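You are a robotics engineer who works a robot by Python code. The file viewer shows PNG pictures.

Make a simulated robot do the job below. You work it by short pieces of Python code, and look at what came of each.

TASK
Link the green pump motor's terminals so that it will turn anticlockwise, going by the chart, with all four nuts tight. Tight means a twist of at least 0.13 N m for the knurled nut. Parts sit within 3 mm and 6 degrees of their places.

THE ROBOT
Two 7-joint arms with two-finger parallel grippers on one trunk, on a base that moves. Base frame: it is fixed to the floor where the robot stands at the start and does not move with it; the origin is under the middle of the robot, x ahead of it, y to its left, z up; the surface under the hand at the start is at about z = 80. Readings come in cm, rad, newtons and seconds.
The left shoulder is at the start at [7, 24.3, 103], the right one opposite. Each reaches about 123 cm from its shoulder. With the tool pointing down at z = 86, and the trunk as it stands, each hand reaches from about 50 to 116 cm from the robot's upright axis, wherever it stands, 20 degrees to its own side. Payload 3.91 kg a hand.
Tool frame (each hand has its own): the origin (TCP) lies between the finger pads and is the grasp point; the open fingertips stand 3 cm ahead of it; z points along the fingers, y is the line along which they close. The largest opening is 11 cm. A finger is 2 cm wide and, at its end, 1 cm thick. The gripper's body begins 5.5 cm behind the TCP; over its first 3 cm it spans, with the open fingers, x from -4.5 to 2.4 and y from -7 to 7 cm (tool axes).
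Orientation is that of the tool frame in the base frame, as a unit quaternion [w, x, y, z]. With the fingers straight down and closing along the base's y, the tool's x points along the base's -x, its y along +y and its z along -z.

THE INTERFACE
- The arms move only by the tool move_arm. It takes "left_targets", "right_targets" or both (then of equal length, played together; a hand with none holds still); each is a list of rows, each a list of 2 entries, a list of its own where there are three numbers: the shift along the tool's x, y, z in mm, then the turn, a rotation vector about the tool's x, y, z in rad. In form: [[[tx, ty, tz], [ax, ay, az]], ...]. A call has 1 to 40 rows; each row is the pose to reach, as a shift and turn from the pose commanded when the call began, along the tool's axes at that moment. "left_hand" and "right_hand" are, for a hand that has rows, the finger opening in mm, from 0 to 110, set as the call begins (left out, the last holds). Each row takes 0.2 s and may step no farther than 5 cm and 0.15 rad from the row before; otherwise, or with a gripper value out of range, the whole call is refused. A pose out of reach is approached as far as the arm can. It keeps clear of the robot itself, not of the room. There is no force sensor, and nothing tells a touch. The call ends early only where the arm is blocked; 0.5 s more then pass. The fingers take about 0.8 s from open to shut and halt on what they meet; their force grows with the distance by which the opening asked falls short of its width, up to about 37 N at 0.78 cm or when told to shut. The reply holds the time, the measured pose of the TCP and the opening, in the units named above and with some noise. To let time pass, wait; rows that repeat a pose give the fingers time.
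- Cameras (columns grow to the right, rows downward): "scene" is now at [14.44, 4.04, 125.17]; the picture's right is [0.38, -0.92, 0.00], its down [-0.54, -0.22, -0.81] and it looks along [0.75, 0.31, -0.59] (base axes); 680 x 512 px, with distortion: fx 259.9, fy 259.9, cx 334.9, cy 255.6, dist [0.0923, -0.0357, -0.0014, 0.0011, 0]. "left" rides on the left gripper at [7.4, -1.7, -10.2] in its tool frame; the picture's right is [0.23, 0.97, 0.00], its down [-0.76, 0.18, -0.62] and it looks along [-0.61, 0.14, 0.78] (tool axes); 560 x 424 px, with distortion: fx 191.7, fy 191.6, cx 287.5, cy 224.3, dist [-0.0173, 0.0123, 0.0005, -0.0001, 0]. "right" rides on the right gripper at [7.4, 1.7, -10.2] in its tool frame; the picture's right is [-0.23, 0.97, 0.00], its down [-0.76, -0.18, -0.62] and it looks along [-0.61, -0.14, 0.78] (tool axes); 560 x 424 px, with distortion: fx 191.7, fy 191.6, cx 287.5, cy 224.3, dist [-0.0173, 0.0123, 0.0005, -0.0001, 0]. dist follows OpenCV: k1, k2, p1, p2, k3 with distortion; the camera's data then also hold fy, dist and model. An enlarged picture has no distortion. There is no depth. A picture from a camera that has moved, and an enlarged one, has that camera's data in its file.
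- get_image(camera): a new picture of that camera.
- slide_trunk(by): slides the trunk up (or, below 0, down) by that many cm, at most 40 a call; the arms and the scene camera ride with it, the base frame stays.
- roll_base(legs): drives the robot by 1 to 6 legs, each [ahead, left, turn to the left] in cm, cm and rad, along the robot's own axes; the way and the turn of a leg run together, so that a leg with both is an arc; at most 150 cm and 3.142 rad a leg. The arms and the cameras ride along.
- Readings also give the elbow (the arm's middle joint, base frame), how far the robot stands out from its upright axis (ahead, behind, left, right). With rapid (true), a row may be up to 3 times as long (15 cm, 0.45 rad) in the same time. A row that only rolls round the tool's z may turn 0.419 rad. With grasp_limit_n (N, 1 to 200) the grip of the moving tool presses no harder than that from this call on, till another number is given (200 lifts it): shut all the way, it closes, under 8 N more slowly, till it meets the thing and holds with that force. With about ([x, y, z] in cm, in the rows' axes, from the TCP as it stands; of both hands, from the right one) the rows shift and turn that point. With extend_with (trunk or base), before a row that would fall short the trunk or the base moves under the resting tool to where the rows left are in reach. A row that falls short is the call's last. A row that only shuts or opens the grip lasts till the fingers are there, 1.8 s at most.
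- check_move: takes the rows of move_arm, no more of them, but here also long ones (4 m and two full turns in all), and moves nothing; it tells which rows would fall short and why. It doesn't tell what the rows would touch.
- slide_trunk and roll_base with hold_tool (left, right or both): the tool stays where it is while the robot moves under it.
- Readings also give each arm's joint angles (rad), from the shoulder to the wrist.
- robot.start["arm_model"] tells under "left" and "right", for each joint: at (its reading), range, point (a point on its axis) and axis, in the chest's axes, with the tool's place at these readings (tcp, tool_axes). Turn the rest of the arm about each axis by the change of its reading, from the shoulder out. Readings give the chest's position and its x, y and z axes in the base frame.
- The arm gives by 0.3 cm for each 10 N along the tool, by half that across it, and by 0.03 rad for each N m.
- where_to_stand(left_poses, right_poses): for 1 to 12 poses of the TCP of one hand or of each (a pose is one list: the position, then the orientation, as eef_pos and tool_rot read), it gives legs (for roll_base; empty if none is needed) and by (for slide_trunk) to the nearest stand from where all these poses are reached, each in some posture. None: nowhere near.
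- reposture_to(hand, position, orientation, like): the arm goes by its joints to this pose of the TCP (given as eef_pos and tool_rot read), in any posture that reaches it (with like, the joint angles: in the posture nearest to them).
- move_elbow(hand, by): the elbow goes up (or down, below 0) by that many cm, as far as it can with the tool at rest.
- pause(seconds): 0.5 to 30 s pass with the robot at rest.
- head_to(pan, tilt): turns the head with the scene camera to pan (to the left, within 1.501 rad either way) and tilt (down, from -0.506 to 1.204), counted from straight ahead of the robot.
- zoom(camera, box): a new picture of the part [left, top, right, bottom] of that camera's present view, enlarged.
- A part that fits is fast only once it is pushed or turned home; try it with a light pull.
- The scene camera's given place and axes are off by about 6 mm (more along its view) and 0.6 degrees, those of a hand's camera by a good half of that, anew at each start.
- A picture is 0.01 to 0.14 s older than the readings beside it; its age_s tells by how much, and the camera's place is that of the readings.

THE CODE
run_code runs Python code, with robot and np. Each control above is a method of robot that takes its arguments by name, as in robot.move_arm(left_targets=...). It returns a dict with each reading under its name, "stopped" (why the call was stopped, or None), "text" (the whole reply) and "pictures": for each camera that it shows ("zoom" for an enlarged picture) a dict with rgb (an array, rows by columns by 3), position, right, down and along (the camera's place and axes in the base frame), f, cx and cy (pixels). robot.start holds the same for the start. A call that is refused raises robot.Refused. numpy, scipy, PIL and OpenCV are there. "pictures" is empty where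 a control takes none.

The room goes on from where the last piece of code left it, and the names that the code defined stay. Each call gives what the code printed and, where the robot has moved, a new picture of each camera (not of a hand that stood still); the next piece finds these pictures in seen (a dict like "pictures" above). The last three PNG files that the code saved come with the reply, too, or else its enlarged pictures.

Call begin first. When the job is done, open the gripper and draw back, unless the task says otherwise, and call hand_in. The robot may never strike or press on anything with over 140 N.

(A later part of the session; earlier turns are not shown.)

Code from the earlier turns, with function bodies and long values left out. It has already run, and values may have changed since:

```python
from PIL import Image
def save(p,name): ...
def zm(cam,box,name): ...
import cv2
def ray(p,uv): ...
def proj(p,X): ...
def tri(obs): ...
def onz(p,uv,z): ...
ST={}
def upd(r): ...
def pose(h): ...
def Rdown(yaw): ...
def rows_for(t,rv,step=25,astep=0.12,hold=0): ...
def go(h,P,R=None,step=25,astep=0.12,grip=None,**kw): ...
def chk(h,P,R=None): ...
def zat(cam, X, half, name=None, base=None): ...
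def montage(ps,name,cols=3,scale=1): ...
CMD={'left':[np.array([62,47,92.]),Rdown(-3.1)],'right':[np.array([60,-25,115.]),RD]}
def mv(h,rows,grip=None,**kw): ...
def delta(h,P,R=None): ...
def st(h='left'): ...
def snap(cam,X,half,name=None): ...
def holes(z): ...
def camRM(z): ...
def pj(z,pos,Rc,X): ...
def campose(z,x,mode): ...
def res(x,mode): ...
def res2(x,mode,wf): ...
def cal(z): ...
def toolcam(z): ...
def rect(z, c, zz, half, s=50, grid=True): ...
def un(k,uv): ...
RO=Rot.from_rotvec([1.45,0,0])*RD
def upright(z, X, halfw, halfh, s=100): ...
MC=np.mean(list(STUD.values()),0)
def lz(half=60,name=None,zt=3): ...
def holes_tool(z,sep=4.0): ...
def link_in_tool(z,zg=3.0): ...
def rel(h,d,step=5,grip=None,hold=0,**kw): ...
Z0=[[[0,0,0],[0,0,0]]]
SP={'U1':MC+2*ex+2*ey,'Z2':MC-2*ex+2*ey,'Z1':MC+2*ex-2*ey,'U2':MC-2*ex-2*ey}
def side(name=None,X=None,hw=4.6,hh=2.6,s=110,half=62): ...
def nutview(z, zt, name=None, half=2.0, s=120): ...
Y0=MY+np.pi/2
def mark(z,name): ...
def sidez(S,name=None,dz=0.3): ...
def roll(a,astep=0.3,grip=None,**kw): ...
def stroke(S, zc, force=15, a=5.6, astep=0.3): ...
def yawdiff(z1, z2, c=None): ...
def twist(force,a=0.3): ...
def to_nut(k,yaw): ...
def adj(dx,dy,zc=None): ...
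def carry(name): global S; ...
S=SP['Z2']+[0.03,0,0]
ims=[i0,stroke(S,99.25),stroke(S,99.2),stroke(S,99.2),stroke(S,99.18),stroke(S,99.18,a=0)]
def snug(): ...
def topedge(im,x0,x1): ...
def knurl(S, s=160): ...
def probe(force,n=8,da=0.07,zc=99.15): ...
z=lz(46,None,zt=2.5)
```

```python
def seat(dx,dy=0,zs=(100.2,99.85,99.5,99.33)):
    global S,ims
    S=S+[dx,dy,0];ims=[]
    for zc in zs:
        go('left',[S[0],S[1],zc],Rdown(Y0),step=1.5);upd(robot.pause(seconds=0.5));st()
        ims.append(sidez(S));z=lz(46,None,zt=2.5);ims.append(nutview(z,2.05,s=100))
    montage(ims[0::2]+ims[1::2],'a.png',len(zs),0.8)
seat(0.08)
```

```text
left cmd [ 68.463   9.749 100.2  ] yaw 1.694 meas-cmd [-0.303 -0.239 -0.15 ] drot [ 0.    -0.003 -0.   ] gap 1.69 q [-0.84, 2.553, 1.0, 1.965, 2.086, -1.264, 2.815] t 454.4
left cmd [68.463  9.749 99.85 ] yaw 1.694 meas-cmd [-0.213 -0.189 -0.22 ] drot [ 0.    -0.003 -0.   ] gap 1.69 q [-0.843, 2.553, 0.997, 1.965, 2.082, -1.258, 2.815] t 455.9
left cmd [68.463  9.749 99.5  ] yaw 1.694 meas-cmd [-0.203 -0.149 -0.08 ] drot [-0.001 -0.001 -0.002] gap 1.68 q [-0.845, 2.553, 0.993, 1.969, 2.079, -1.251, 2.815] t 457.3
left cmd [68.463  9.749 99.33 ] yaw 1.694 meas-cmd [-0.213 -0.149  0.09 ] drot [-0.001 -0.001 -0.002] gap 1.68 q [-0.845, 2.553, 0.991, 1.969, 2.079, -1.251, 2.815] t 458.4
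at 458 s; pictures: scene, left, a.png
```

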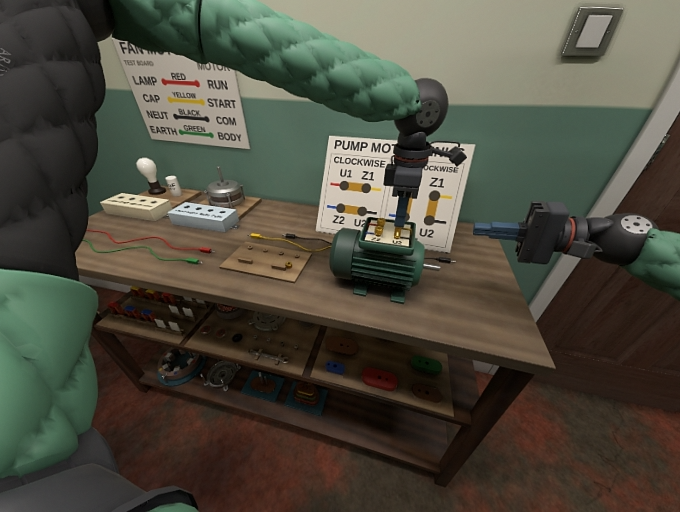

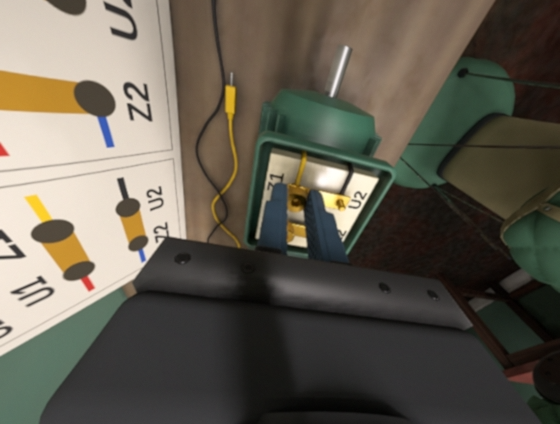

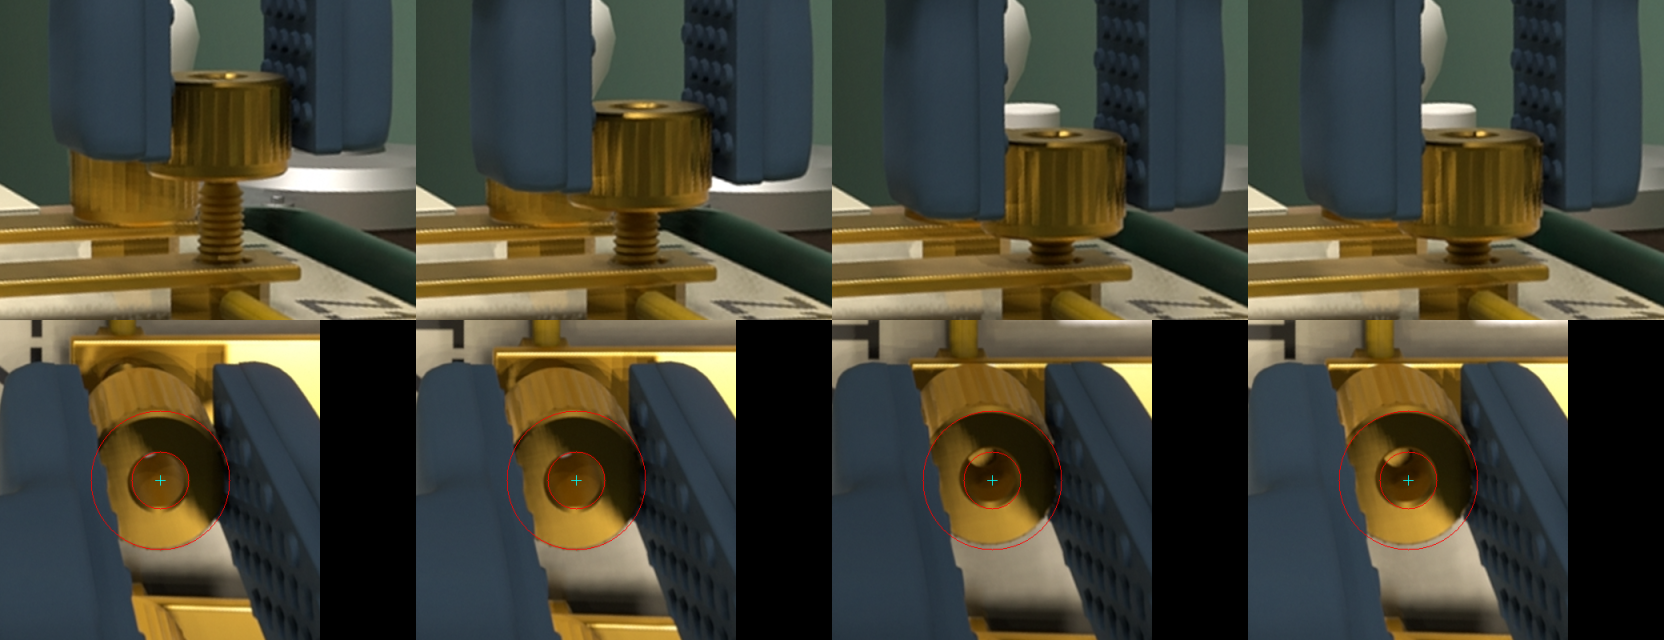

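```python
i0=ims[-2]
roll(5.6,0.2);st()
S=SP['Z1']+[0.05,-0.03,0]
ims=[i0,stroke(S,99.25),stroke(S,99.2),stroke(S,99.2),stroke(S,99.18),stroke(S,99.18,a=0)]
montage(ims,'a.png',3)
```

```text
left cmd [68.463  9.749 99.33 ] yaw 2.377 meas-cmd [-0.223 -0.109 -0.17 ] drot [ 0.003  0.003 -0.005] gap 1.68 q [-1.031, 2.482, 1.227, 1.965, 1.958, -1.421, -2.71] t 464.6
left cmd [68.433  9.719 99.25 ] yaw 2.377 meas-cmd [-0.143 -0.049 -0.16 ] drot [ 0.009 -0.004 -0.003] gap 1.66 q [-1.033, 2.482, 1.227, 1.97, 1.944, -1.421, -2.697] t 474.6
left cmd [68.433  9.719 99.2  ] yaw 2.377 meas-cmd [-0.293 -0.099 -0.2  ] drot [ 0.004 -0.001 -0.005] gap 1.63 q [-1.037, 2.478, 1.229, 1.972, 1.946, -1.417, -2.7] t 485.1
left cmd [68.433  9.719 99.2  ] yaw 2.377 meas-cmd [-0.263 -0.139 -0.25 ] drot [ 0.001 -0.007 -0.   ] gap 1.66 q [-1.035, 2.48, 1.227, 1.974, 1.944, -1.414, -2.697] t 495.3
left cmd [68.433  9.719 99.18 ] yaw 2.377 meas-cmd [-0.163 -0.069 -0.16 ] drot [-0.    -0.006 -0.003] gap 1.68 q [-1.035, 2.478, 1.23, 1.972, 1.943, -1.415, -2.697] t 505.0
at 510 s; pictures: scene, left, a.png
```

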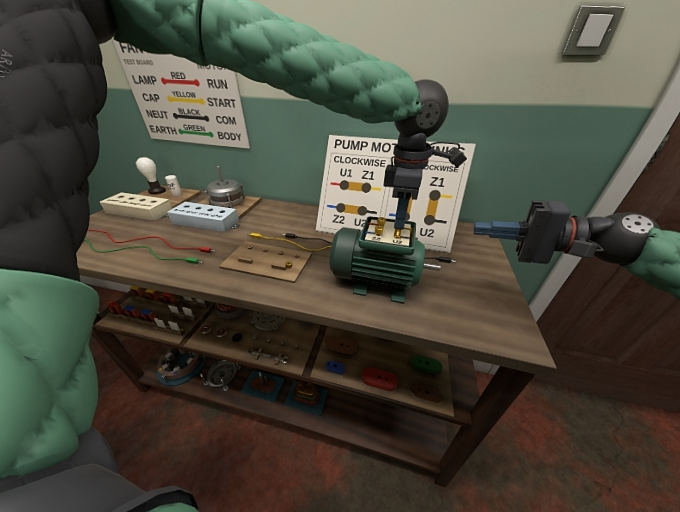

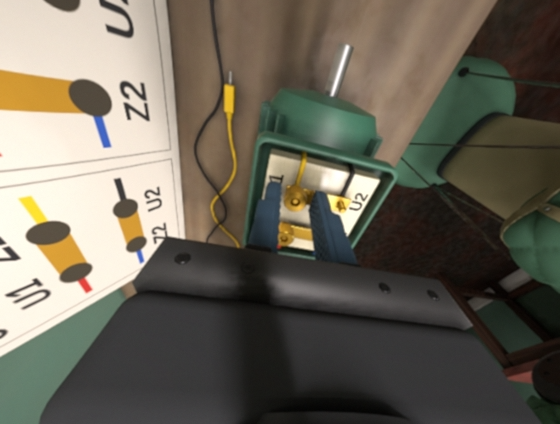

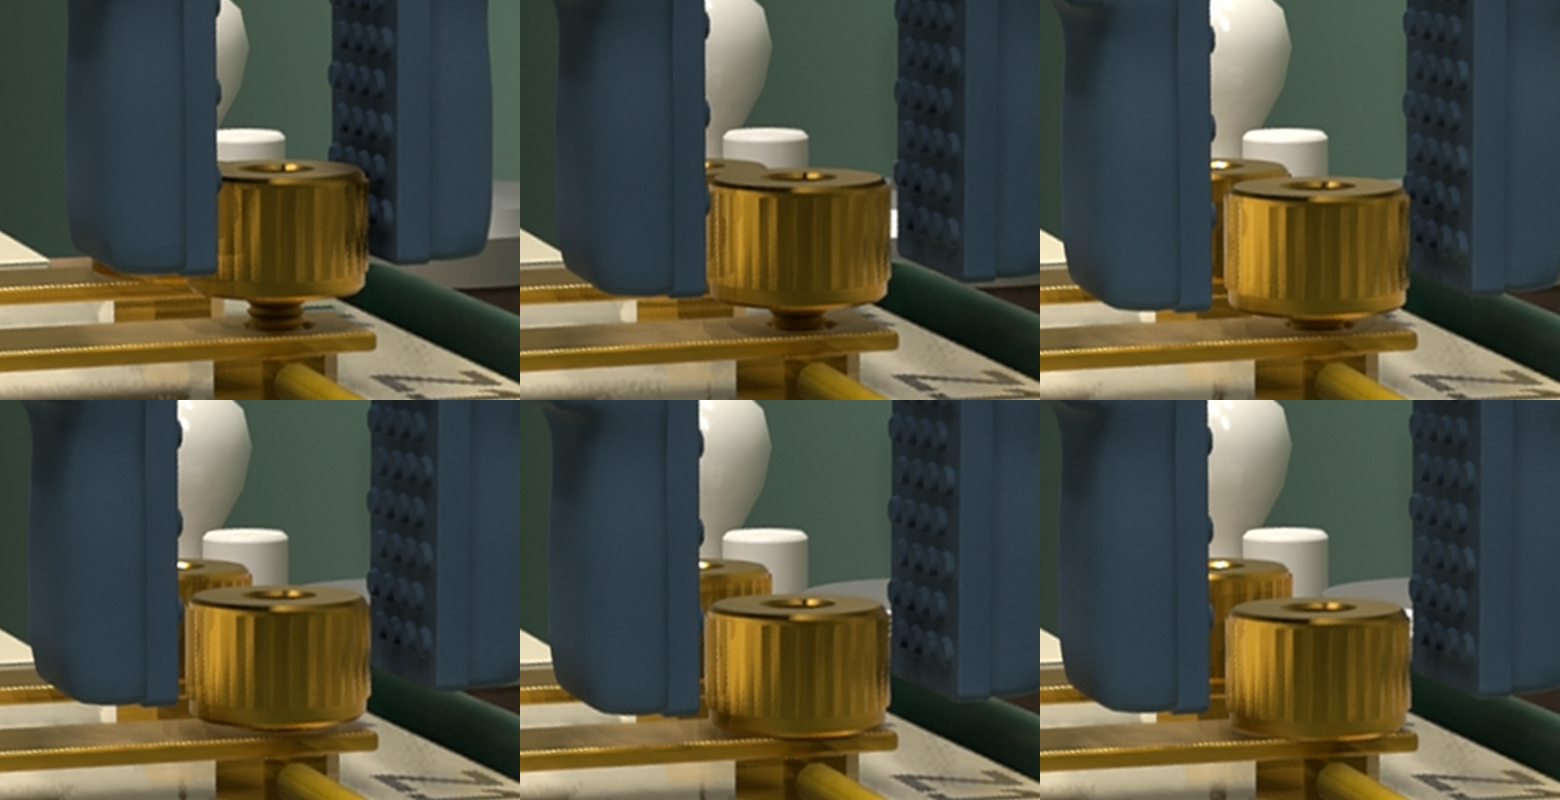

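```python
def tighten():
    mv('left',Z0,grip=0,grasp_limit_n=28);upd(robot.pause(seconds=0.7))
    roll(2.0,0.1)
    mv('left',Z0,grip=25);roll(-2.0,0.3)
tighten()
zs_,us_=probe(28,n=7)
```

```text
0 yaw err -0.0108 cc 0.97 gap 1.65 j7 2.862 top 195.7
1 yaw err -0.0077 cc 0.97 gap 1.65 j7 2.794 top 195.1
2 yaw err -0.0082 cc 0.95 gap 1.65 j7 2.726 top 195.0
3 yaw err -0.0060 cc 0.92 gap 1.65 j7 2.66 top 195.3
4 yaw err -0.0055 cc 0.91 gap 1.66 j7 2.595 top 195.8
5 yaw err -0.0049 cc 0.88 gap 1.65 j7 2.527 top 195.3
6 yaw err -0.0047 cc 0.86 gap 1.65 j7 2.461 top 195.8
open yaw err -0.0041 2.459
at 527 s; pictures: scene, left, a.png
```

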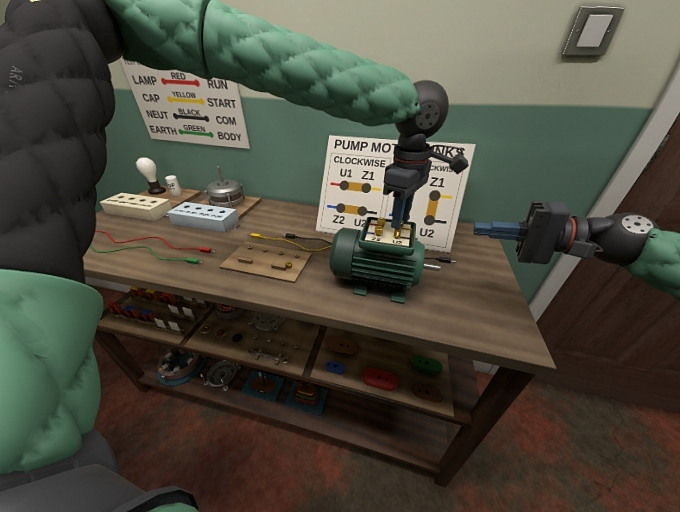

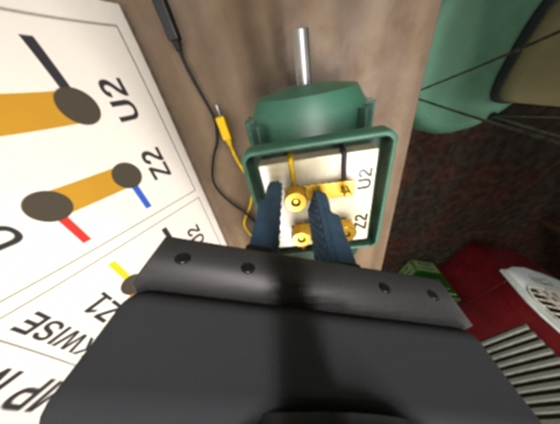

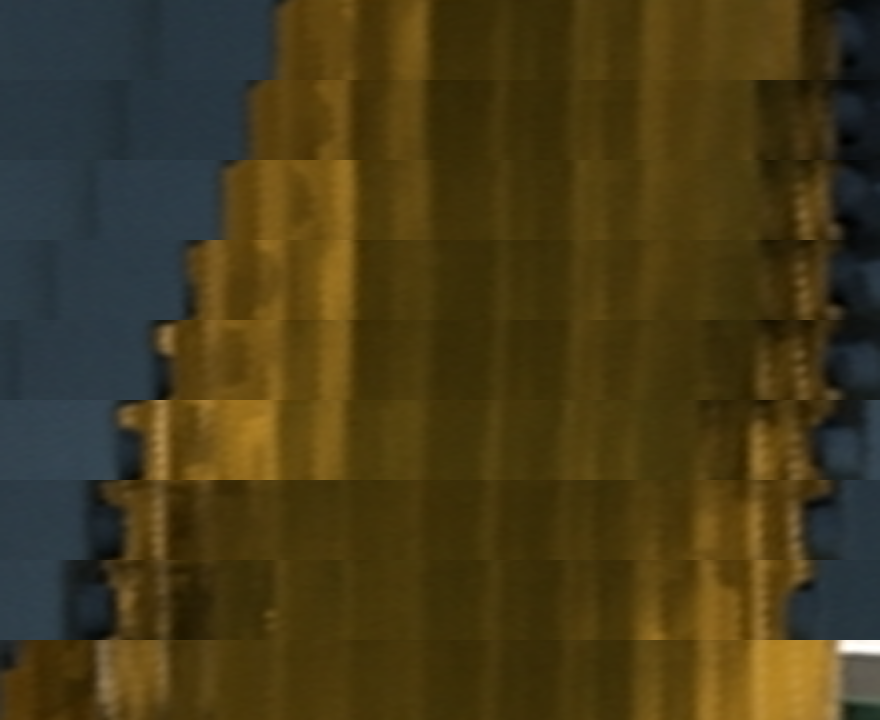

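```python
p,R=CMD['left'];go('left',[p[0],p[1],104],R,step=10)
go('left',[63,30,106],Rdown(-0.1),grip=60)
z=snap('left',np.array([62,28,86]),110,'a.png')
Image.fromarray(rect(cal(z),[63,28],88,12,35)).save('b.png')
```

```text
at 532 s; pictures: scene, left, a.png, b.png
```

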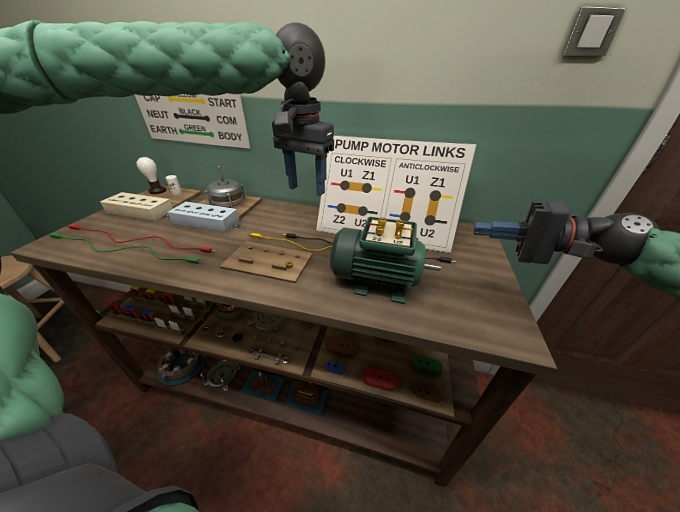

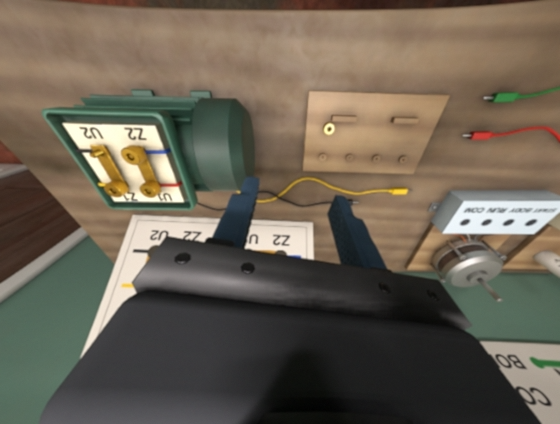

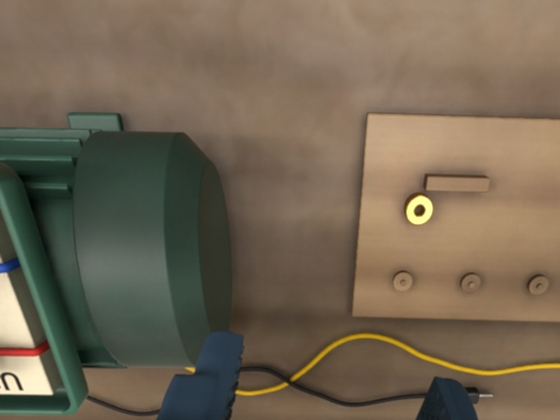

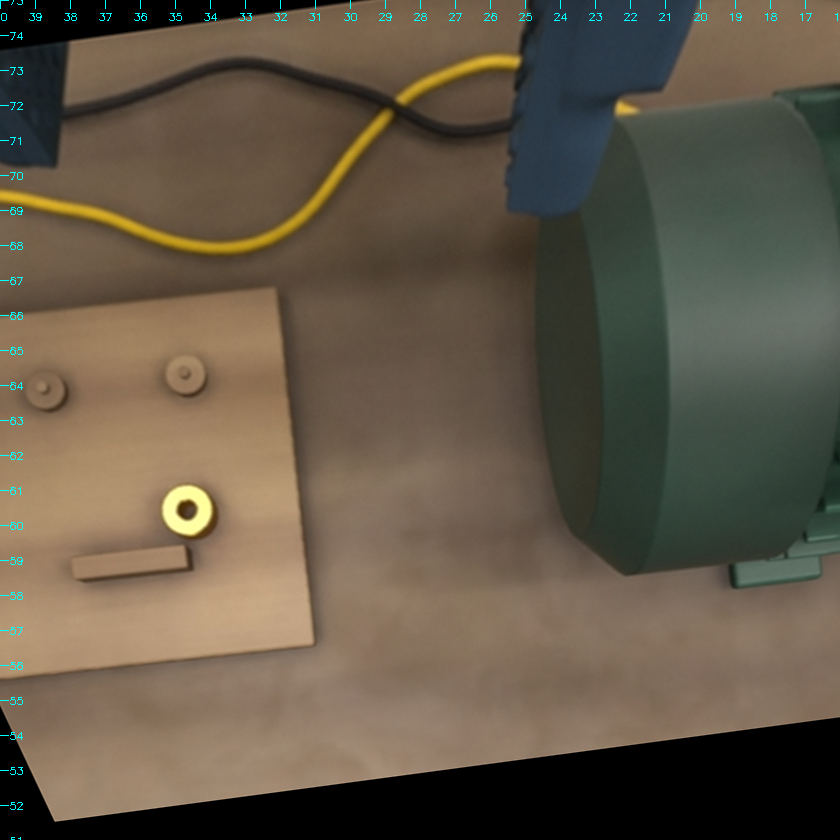

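```python
to_nut(1,-0.1)
```

```text
left cmd [61.48 36.03 85.4 ] yaw -0.100 meas-cmd [-0.27 -0.11 -0.13] drot [ 0.002 -0.    -0.002] gap 2.67 q [-0.834, 2.03, 0.74, 2.182, 1.735, -1.279, 0.813] t 538.0
at 538 s; pictures: scene, left, a.png, b.png
```

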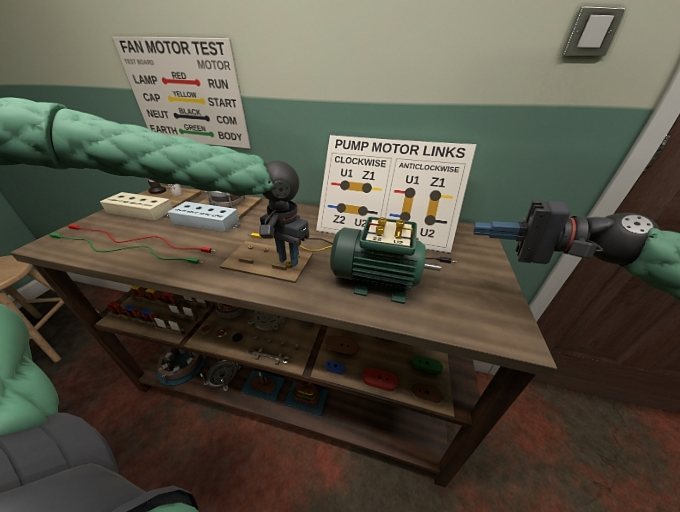

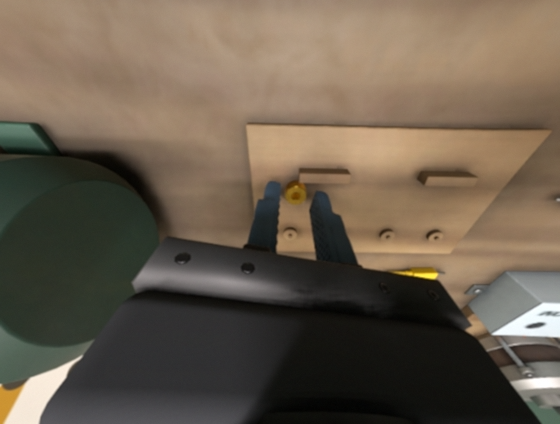

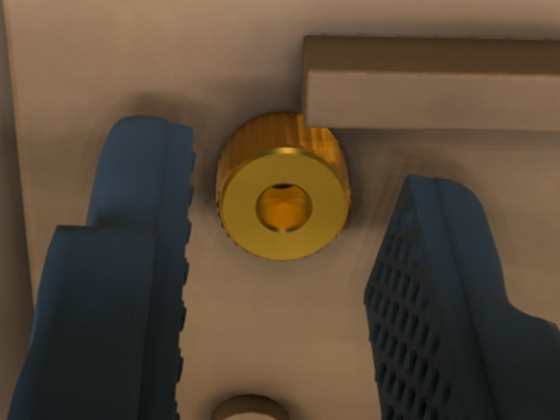

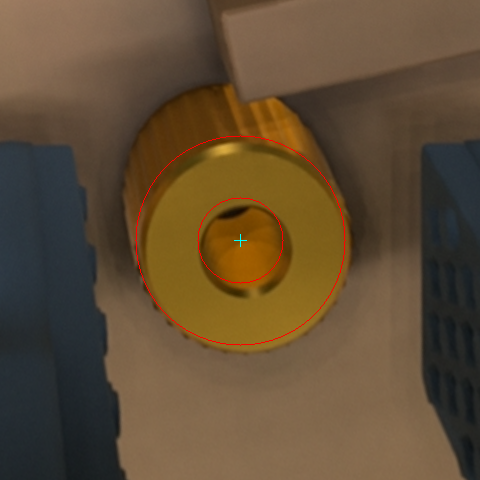

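```python
adj(-0.06,0.04,84.12)
z=lz(46,None,zt=2.5);i1=nutview(z,84.12-82.03,'c.png')
carry('U2')
```

```text
left cmd [61.544 36.064 84.12 ] yaw -0.100 meas-cmd [-0.164 -0.174 -0.05 ] drot [ 0.002  0.002 -0.002] gap 2.67 q [-0.85, 2.033, 0.73, 2.18, 1.719, -1.258, 0.817] t 539.7
left cmd [61.544 36.064 84.12 ] yaw -0.100 meas-cmd [-0.164 -0.154 -0.01 ] drot [ 0.002  0.002 -0.004] gap 1.68 q [-0.848, 2.033, 0.728, 2.182, 1.716, -1.258, 0.817] t 541.3
left cmd [ 64.414   9.257 102.3  ] yaw 1.694 meas-cmd [-0.094 -0.297 -0.16 ] drot [ 0.006 -0.002 -0.003] gap 1.68 q [-0.757, 2.555, 0.981, 2.033, 2.136, -1.251, 2.845] t 550.6
{'U1': [113.1, 296.7], 'Z2': [247.4, 322.3], 'Z1': [128.7, 169.6], 'U2': [281.2, 203.0]}
left cmd [ 64.414   9.257 100.25 ] yaw 1.694 meas-cmd [-0.254 -0.247 -0.18 ] drot [ 0.006 -0.002 -0.003] gap 1.68 q [-0.782, 2.555, 0.972, 2.049, 2.105, -1.229, 2.864] t 552.6
at 553 s; pictures: scene, left, c.png, a.png, b.png
```

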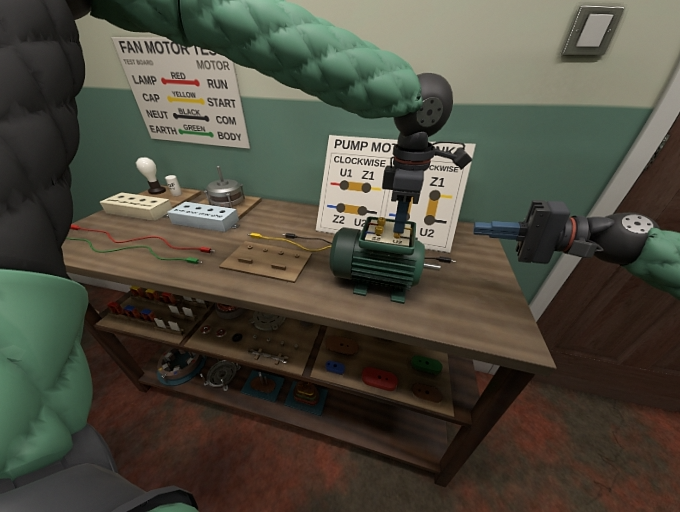

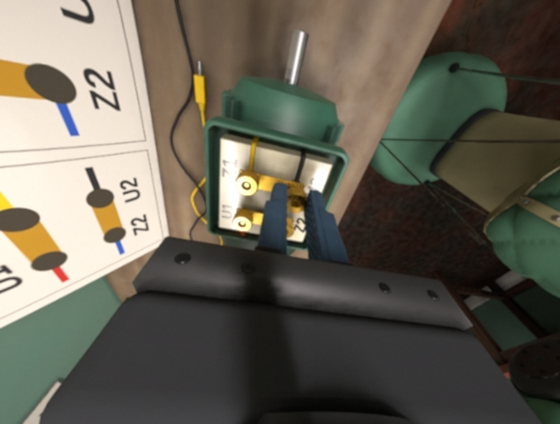

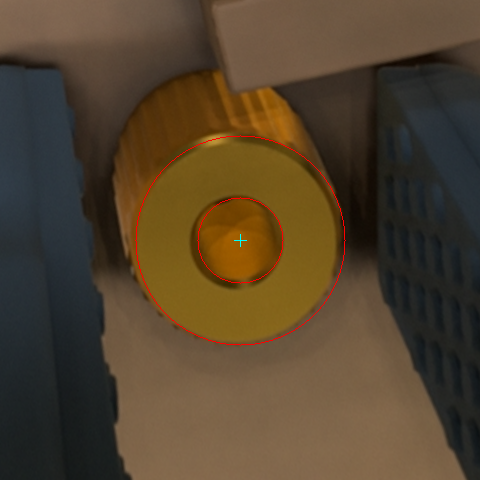

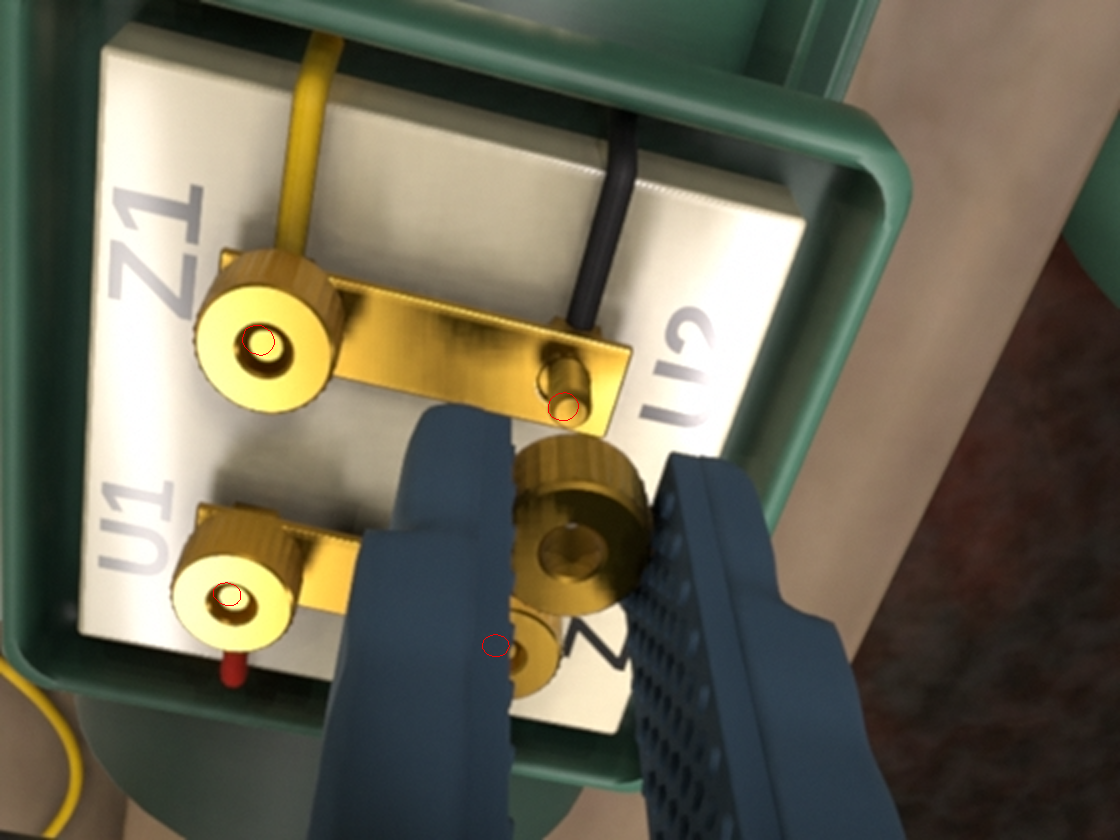

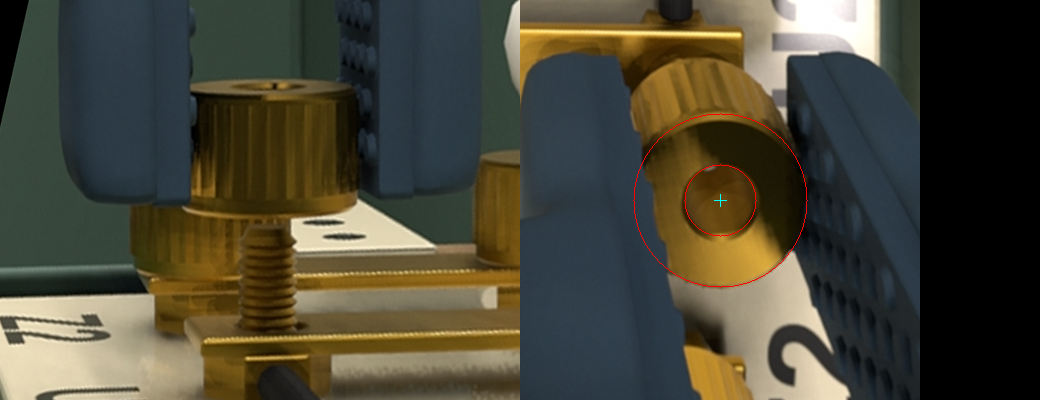

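```python
seat(0.0,0.02,zs=(99.85,99.5,99.3))
```

```text
left cmd [64.414  9.277 99.85 ] yaw 1.694 meas-cmd [-0.254 -0.217 -0.21 ] drot [ 0.007 -0.004 -0.002] gap 1.68 q [-0.784, 2.557, 0.97, 2.053, 2.101, -1.222, 2.868] t 554.1
left cmd [64.414  9.277 99.5  ] yaw 1.694 meas-cmd [-0.304 -0.247 -0.12 ] drot [ 0.007 -0.001 -0.002] gap 1.68 q [-0.787, 2.557, 0.965, 2.054, 2.096, -1.216, 2.866] t 555.6
left cmd [64.414  9.277 99.3  ] yaw 1.694 meas-cmd [-0.124 -0.237 -0.05 ] drot [ 0.006 -0.002 -0.002] gap 1.67 q [-0.787, 2.559, 0.963, 2.054, 2.096, -1.215, 2.868] t 556.6
at 557 s; pictures: scene, left, a.png
```

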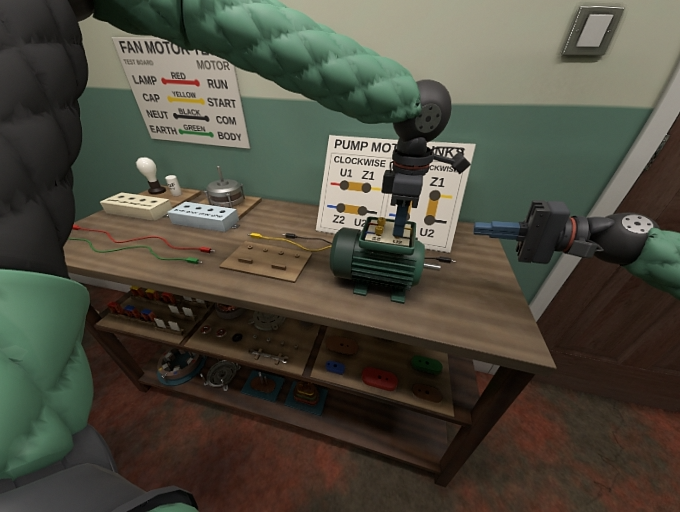

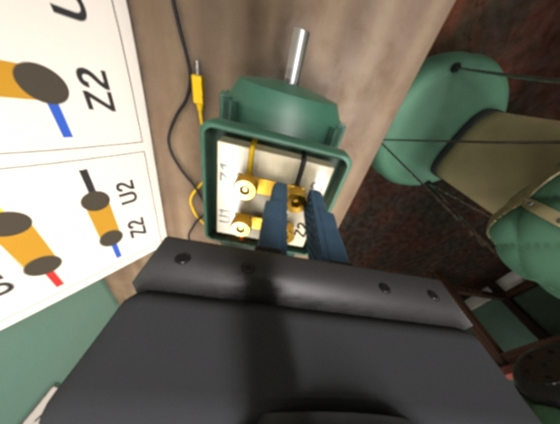

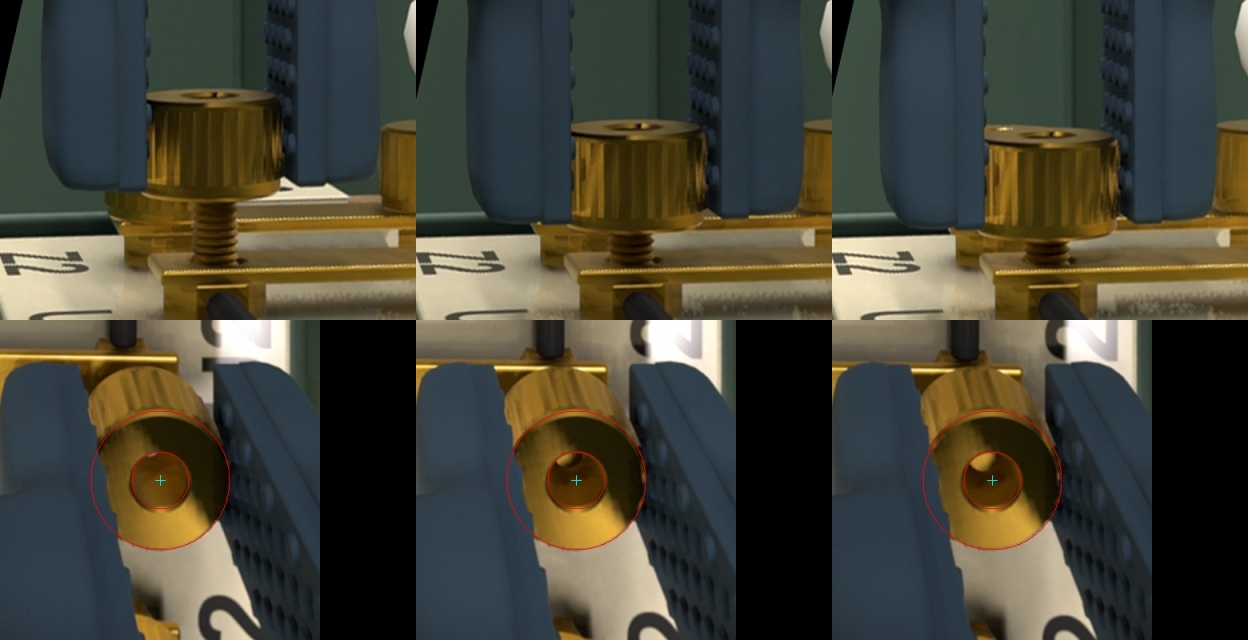

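```python
i0=ims[-2]
rel('left',[0,0,-0.05])
roll(5.6,0.2);st()
S=SP['U2']+[0.02,0.01,0]
ims=[i0,stroke(S,99.25),stroke(S,99.2),stroke(S,99.2),stroke(S,99.18),stroke(S,99.18,a=0)]
montage(ims,'a.png',3)
```

```text
left cmd [64.414  9.277 99.25 ] yaw 2.377 meas-cmd [-0.214 -0.237 -0.08 ] drot [ 0.004  0.    -0.002] gap 1.64 q [-1.004, 2.468, 1.223, 2.054, 1.963, -1.4, -2.637] t 563.0
left cmd [64.434  9.267 99.25 ] yaw 2.377 meas-cmd [-0.164 -0.257 -0.28 ] drot [ 0.005 -0.004  0.002] gap 1.69 q [-1.007, 2.468, 1.227, 2.058, 1.955, -1.401, -2.63] t 573.4
left cmd [64.434  9.267 99.2  ] yaw 2.377 meas-cmd [-0.244 -0.147 -0.29 ] drot [ 0.006 -0.002  0.002] gap 1.66 q [-1.007, 2.466, 1.227, 2.058, 1.957, -1.401, -2.632] t 583.6
left cmd [64.434  9.267 99.2  ] yaw 2.377 meas-cmd [-0.224 -0.287 -0.2  ] drot [ 0.003  0.003 -0.003] gap 1.64 q [-0.997, 2.47, 1.213, 2.054, 1.969, -1.393, -2.642] t 593.9
left cmd [64.434  9.267 99.18 ] yaw 2.377 meas-cmd [-0.304 -0.117 -0.17 ] drot [ 0.004  0.005 -0.002] gap 1.69 q [-1.007, 2.466, 1.225, 2.054, 1.963, -1.401, -2.639] t 604.1
at 609 s; pictures: scene, left, a.png
```

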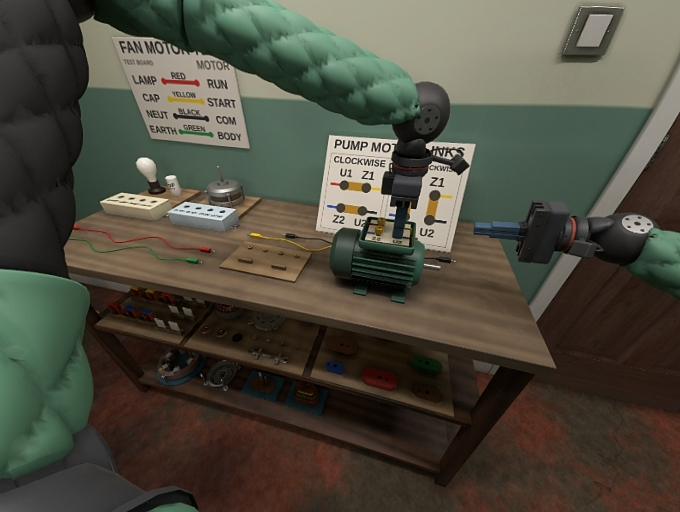

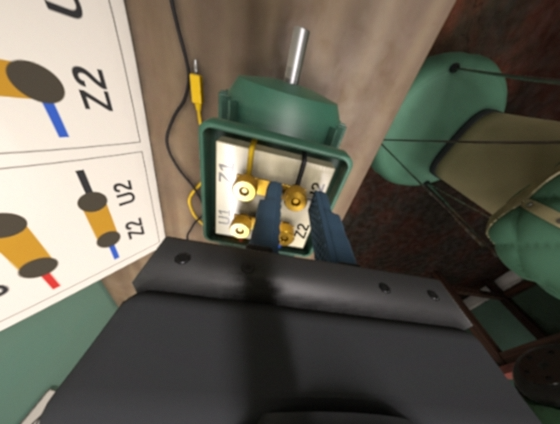

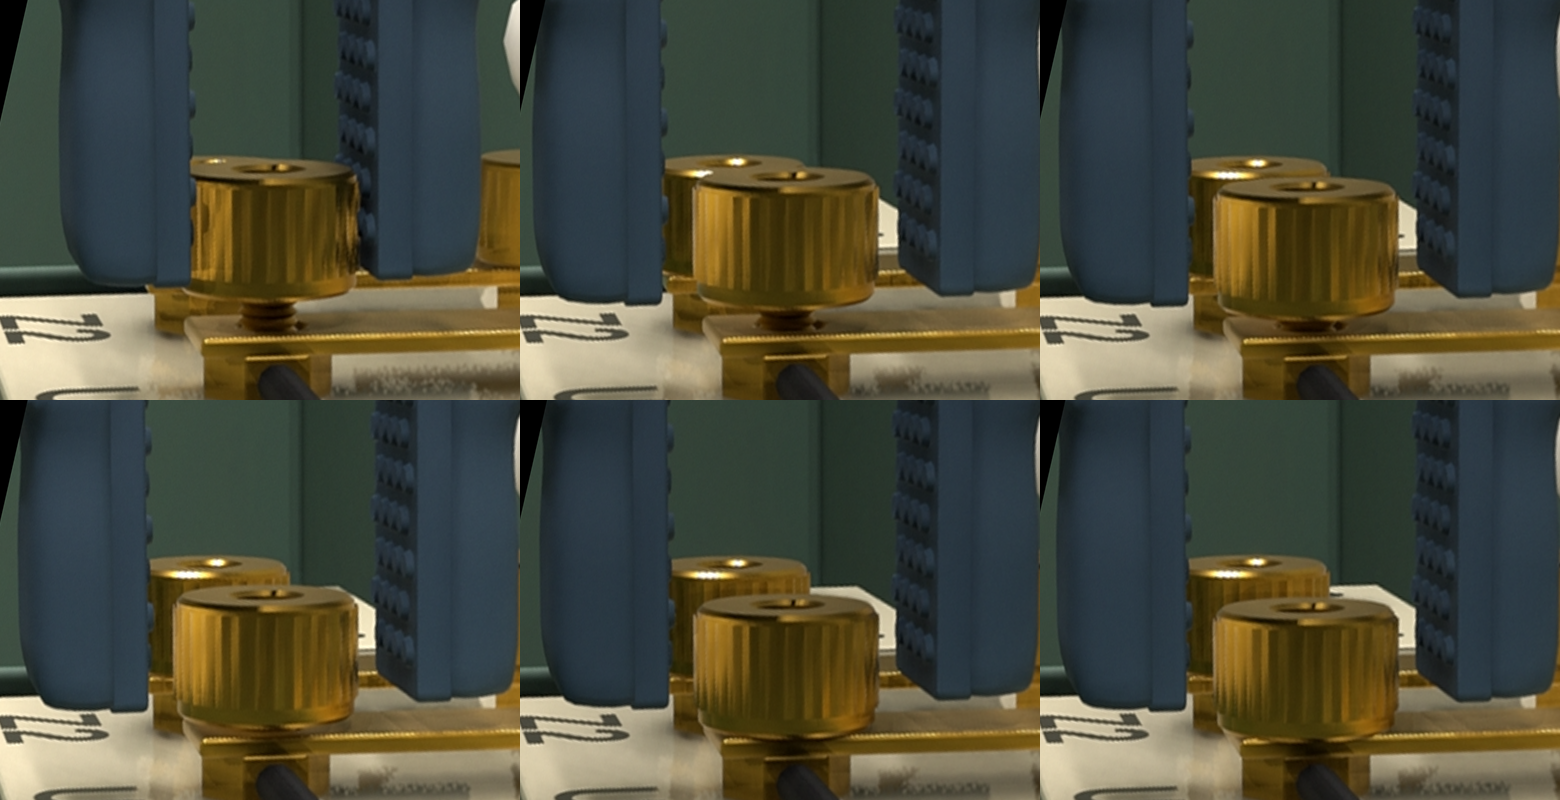

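```python
tighten()
Y0s=Y0;Y0=Y0s-0.08
zs_,us_=probe(28,n=7)
Y0=Y0s
```

```text
0 yaw err -0.0102 cc 0.94 gap 1.64 j7 2.826 top 158.8
1 yaw err -0.0115 cc 0.87 gap 1.64 j7 2.761 top 158.1
2 yaw err -0.0058 cc 0.85 gap 1.63 j7 2.691 top 157.3
3 yaw err -0.0083 cc 0.85 gap 1.63 j7 2.637 top 158.2
4 yaw err -0.0100 cc 0.81 gap 1.64 j7 2.571 top 159.0
5 yaw err -0.0052 cc 0.79 gap 1.63 j7 2.498 top 157.3
6 yaw err -0.0100 cc 0.78 gap 1.67 j7 2.436 top 158.0
open yaw err 0.0003 2.428
at 626 s; pictures: scene, left, a.png
```

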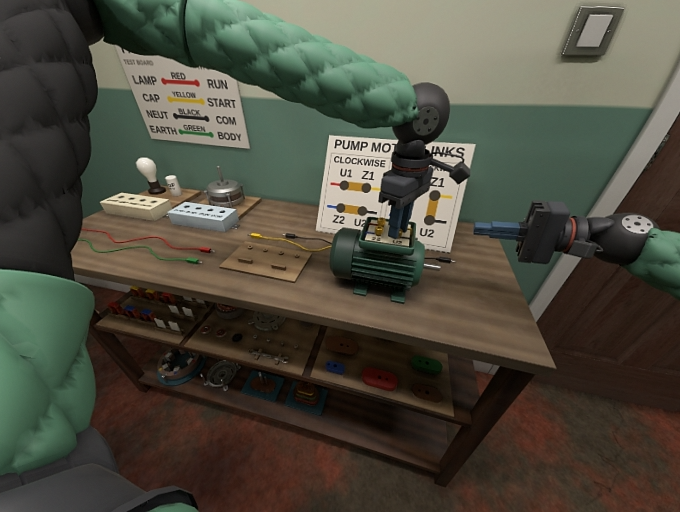

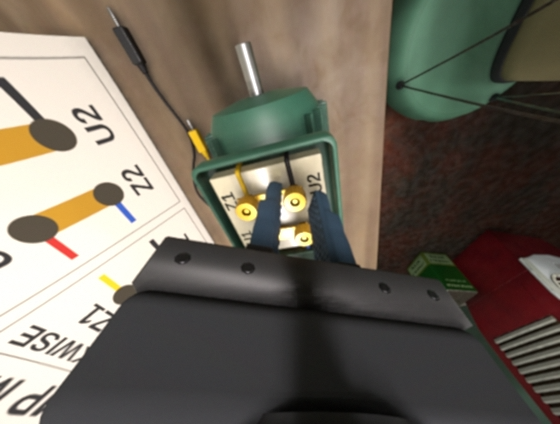

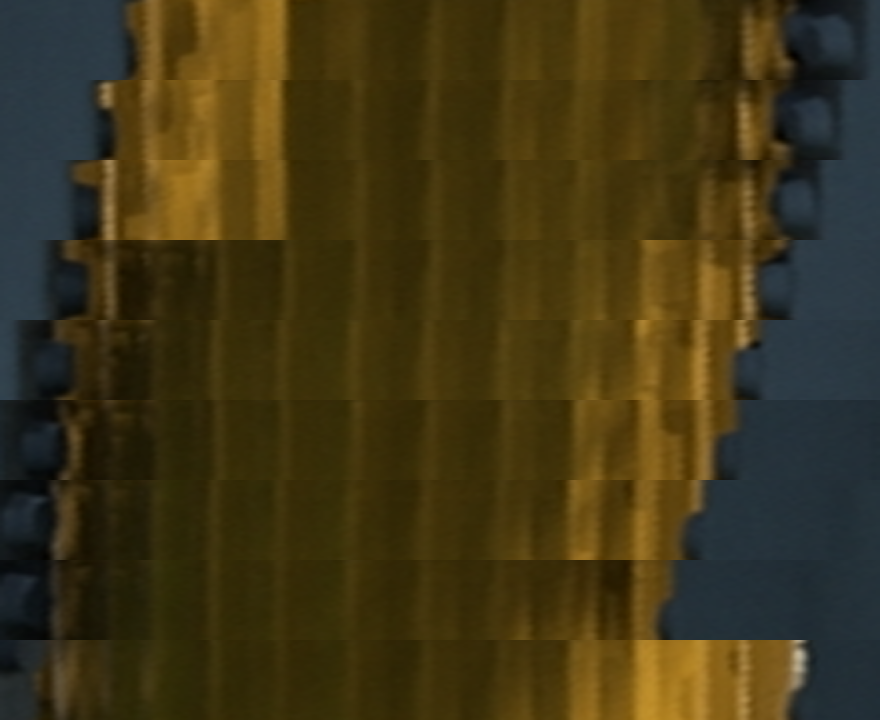

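```python
strips=[]
for n,off in [('Z1',[0.05,-0.03,0]),('U1',[0.02,0,0]),('Z2',[0.03,0,0])]:
    rel('left',[0,0,2.5],step=6)
    S=SP[n]+off
    go('left',[S[0],S[1],CMD['left'][0][2]],Rdown(Y0s),step=10)
    Y0=Y0s-0.1;print(n)
    zs_,us_=probe(28,n=5,da=0.08);Y0=Y0s
    strips.append(np.vstack([cv2.resize(u['rgb'][222:246,160:380],None,fx=2.5,fy=3,interpolation=cv2.INTER_CUBIC) for u in us_]))
montage(strips,'a.png',3)
```

```text
Z1
0 yaw err -0.0060 cc 0.98 gap 1.62 j7 2.745 top 194.5
1 yaw err -0.0045 cc 0.97 gap 1.62 j7 2.665 top 194.6
2 yaw err -0.0132 cc 0.95 gap 1.63 j7 2.606 top 194.1
3 yaw err -0.0058 cc 0.92 gap 1.63 j7 2.524 top 193.8
4 yaw err -0.0047 cc 0.91 gap 1.63 j7 2.445 top 194.4
open yaw err -0.0011 2.442
U1
code49:9: RuntimeWarning: divide by zero encountered in scalar divide
  i=150+np.argmax(v[150:]>25);return i-1+(25-v[i-1])/(v[i]-v[i-1])
0 yaw err -0.0059 cc 0.97 gap 1.65 j7 2.709 top -inf
1 yaw err -0.0112 cc 0.95 gap 1.65 j7 2.642 top 146.5
2 yaw err -0.0111 cc 0.94 gap 1.65 j7 2.566 top 313.0
3 yaw err -0.0106 cc 0.92 gap 1.66 j7 2.485 top 124.5
4 yaw err -0.0099 cc 0.90 gap 1.63 j7 2.414 top 159.5
open yaw err -0.0087 2.41
Z2
0 yaw err -0.0082 cc 0.96 gap 1.63 j7 2.777 top 199.2
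1 yaw err -0.0084 cc 0.94 gap 1.63 j7 2.702 top 199.2
2 yaw err -0.0056 cc 0.93 gap 1.63 j7 2.627 top 197.9
3 yaw err -0.0098 cc 0.93 gap 1.66 j7 2.552 top 198.2
4 yaw err -0.0081 cc 0.91 gap 1.66 j7 2.475 top 199.0
open yaw err 0.0049 2.464
at 659 s; pictures: scene, left, a.png
```

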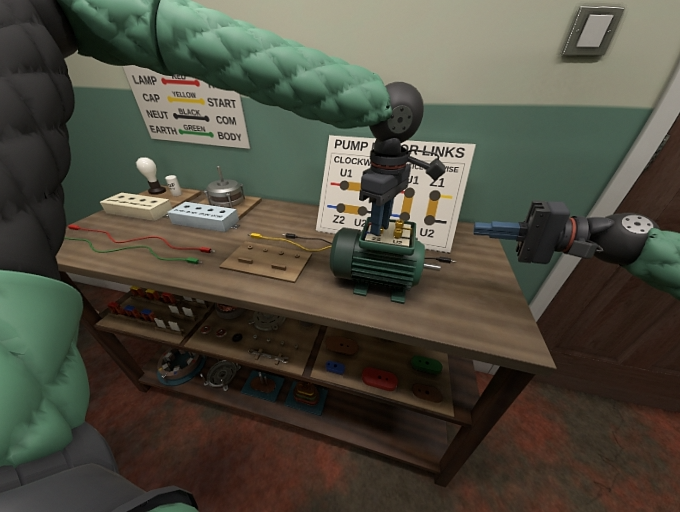

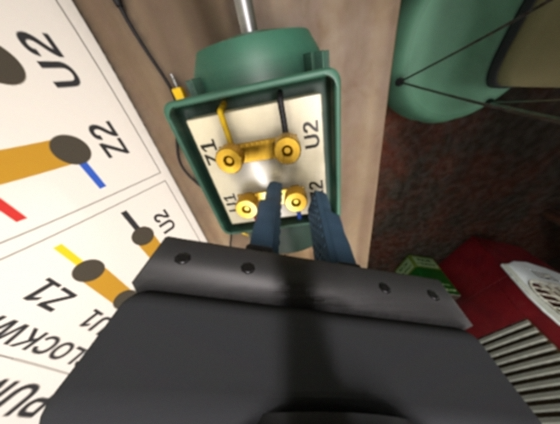

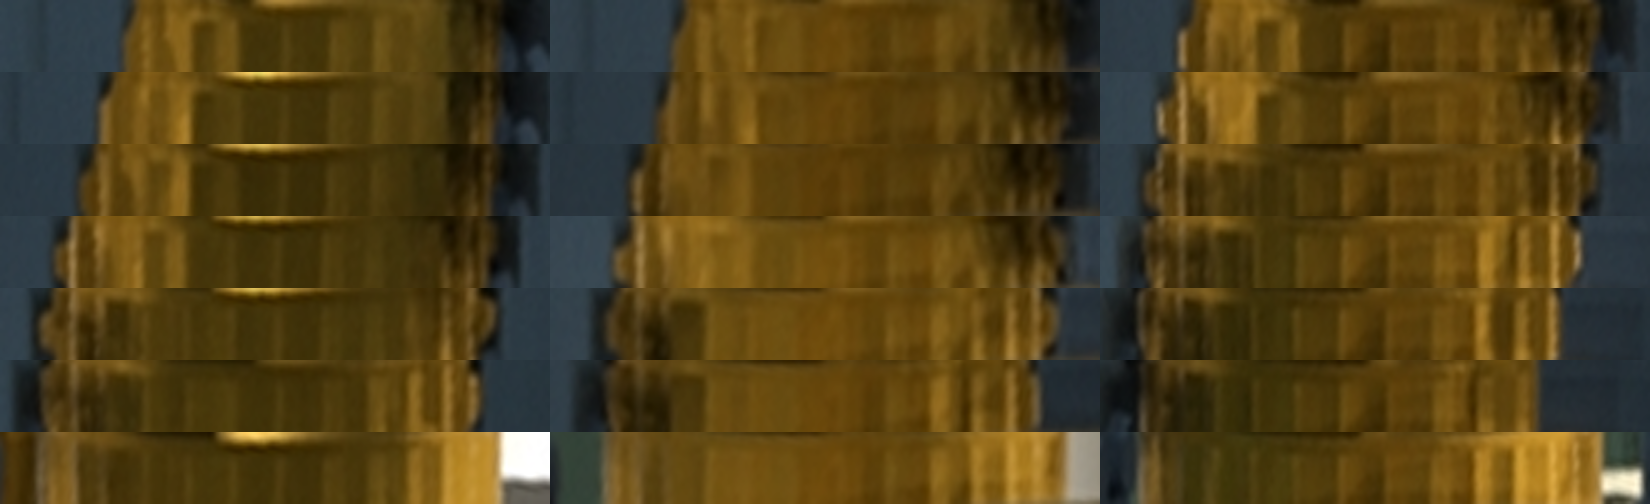

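```python
rel('left',[0,0,6],step=8)
go('left',[66,11.5,106],Rdown(0.12),grip=110);upd(robot.pause(seconds=0.5))
z=snap('left',MC,70);top=rect(cal(z),MC[:2],95.9,6,55)
u=side('b.png',MC+[0,0,-0.3],hw=4.2,hh=2.0,s=130,half=60)
Image.fromarray(top).save('a.png')
go('left',[60,20,112],Rdown(0))
go('left',[52,48,114],Rdown(0))
go('right',[62,-22,108],RO)
mv('right',Z0,grip=110);upd(robot.pause(seconds=1))
zs=snap('scene',MC+[3,0,0],80,'c.png');st();st('right')
```

```text
left cmd [ 52.  48. 114.] yaw 0.000 meas-cmd [-0.2  -0.21 -0.01] drot [0.    0.004 0.   ] gap 11.0 q [-0.679, 1.747, 1.251, 2.1, 2.0, -1.967, 0.768] t 673.5
right cmd [ 62. -22. 108.] yaw 0.000 meas-cmd [-0.16 -0.01  0.  ] drot [ 0.    -0.001  0.001] gap 10.98 q [1.278, 1.264, -1.073, 2.126, -0.37, 0.801, -2.698] t 673.5
at 674 s; pictures: scene, right, left, b.png, a.png, c.png
```

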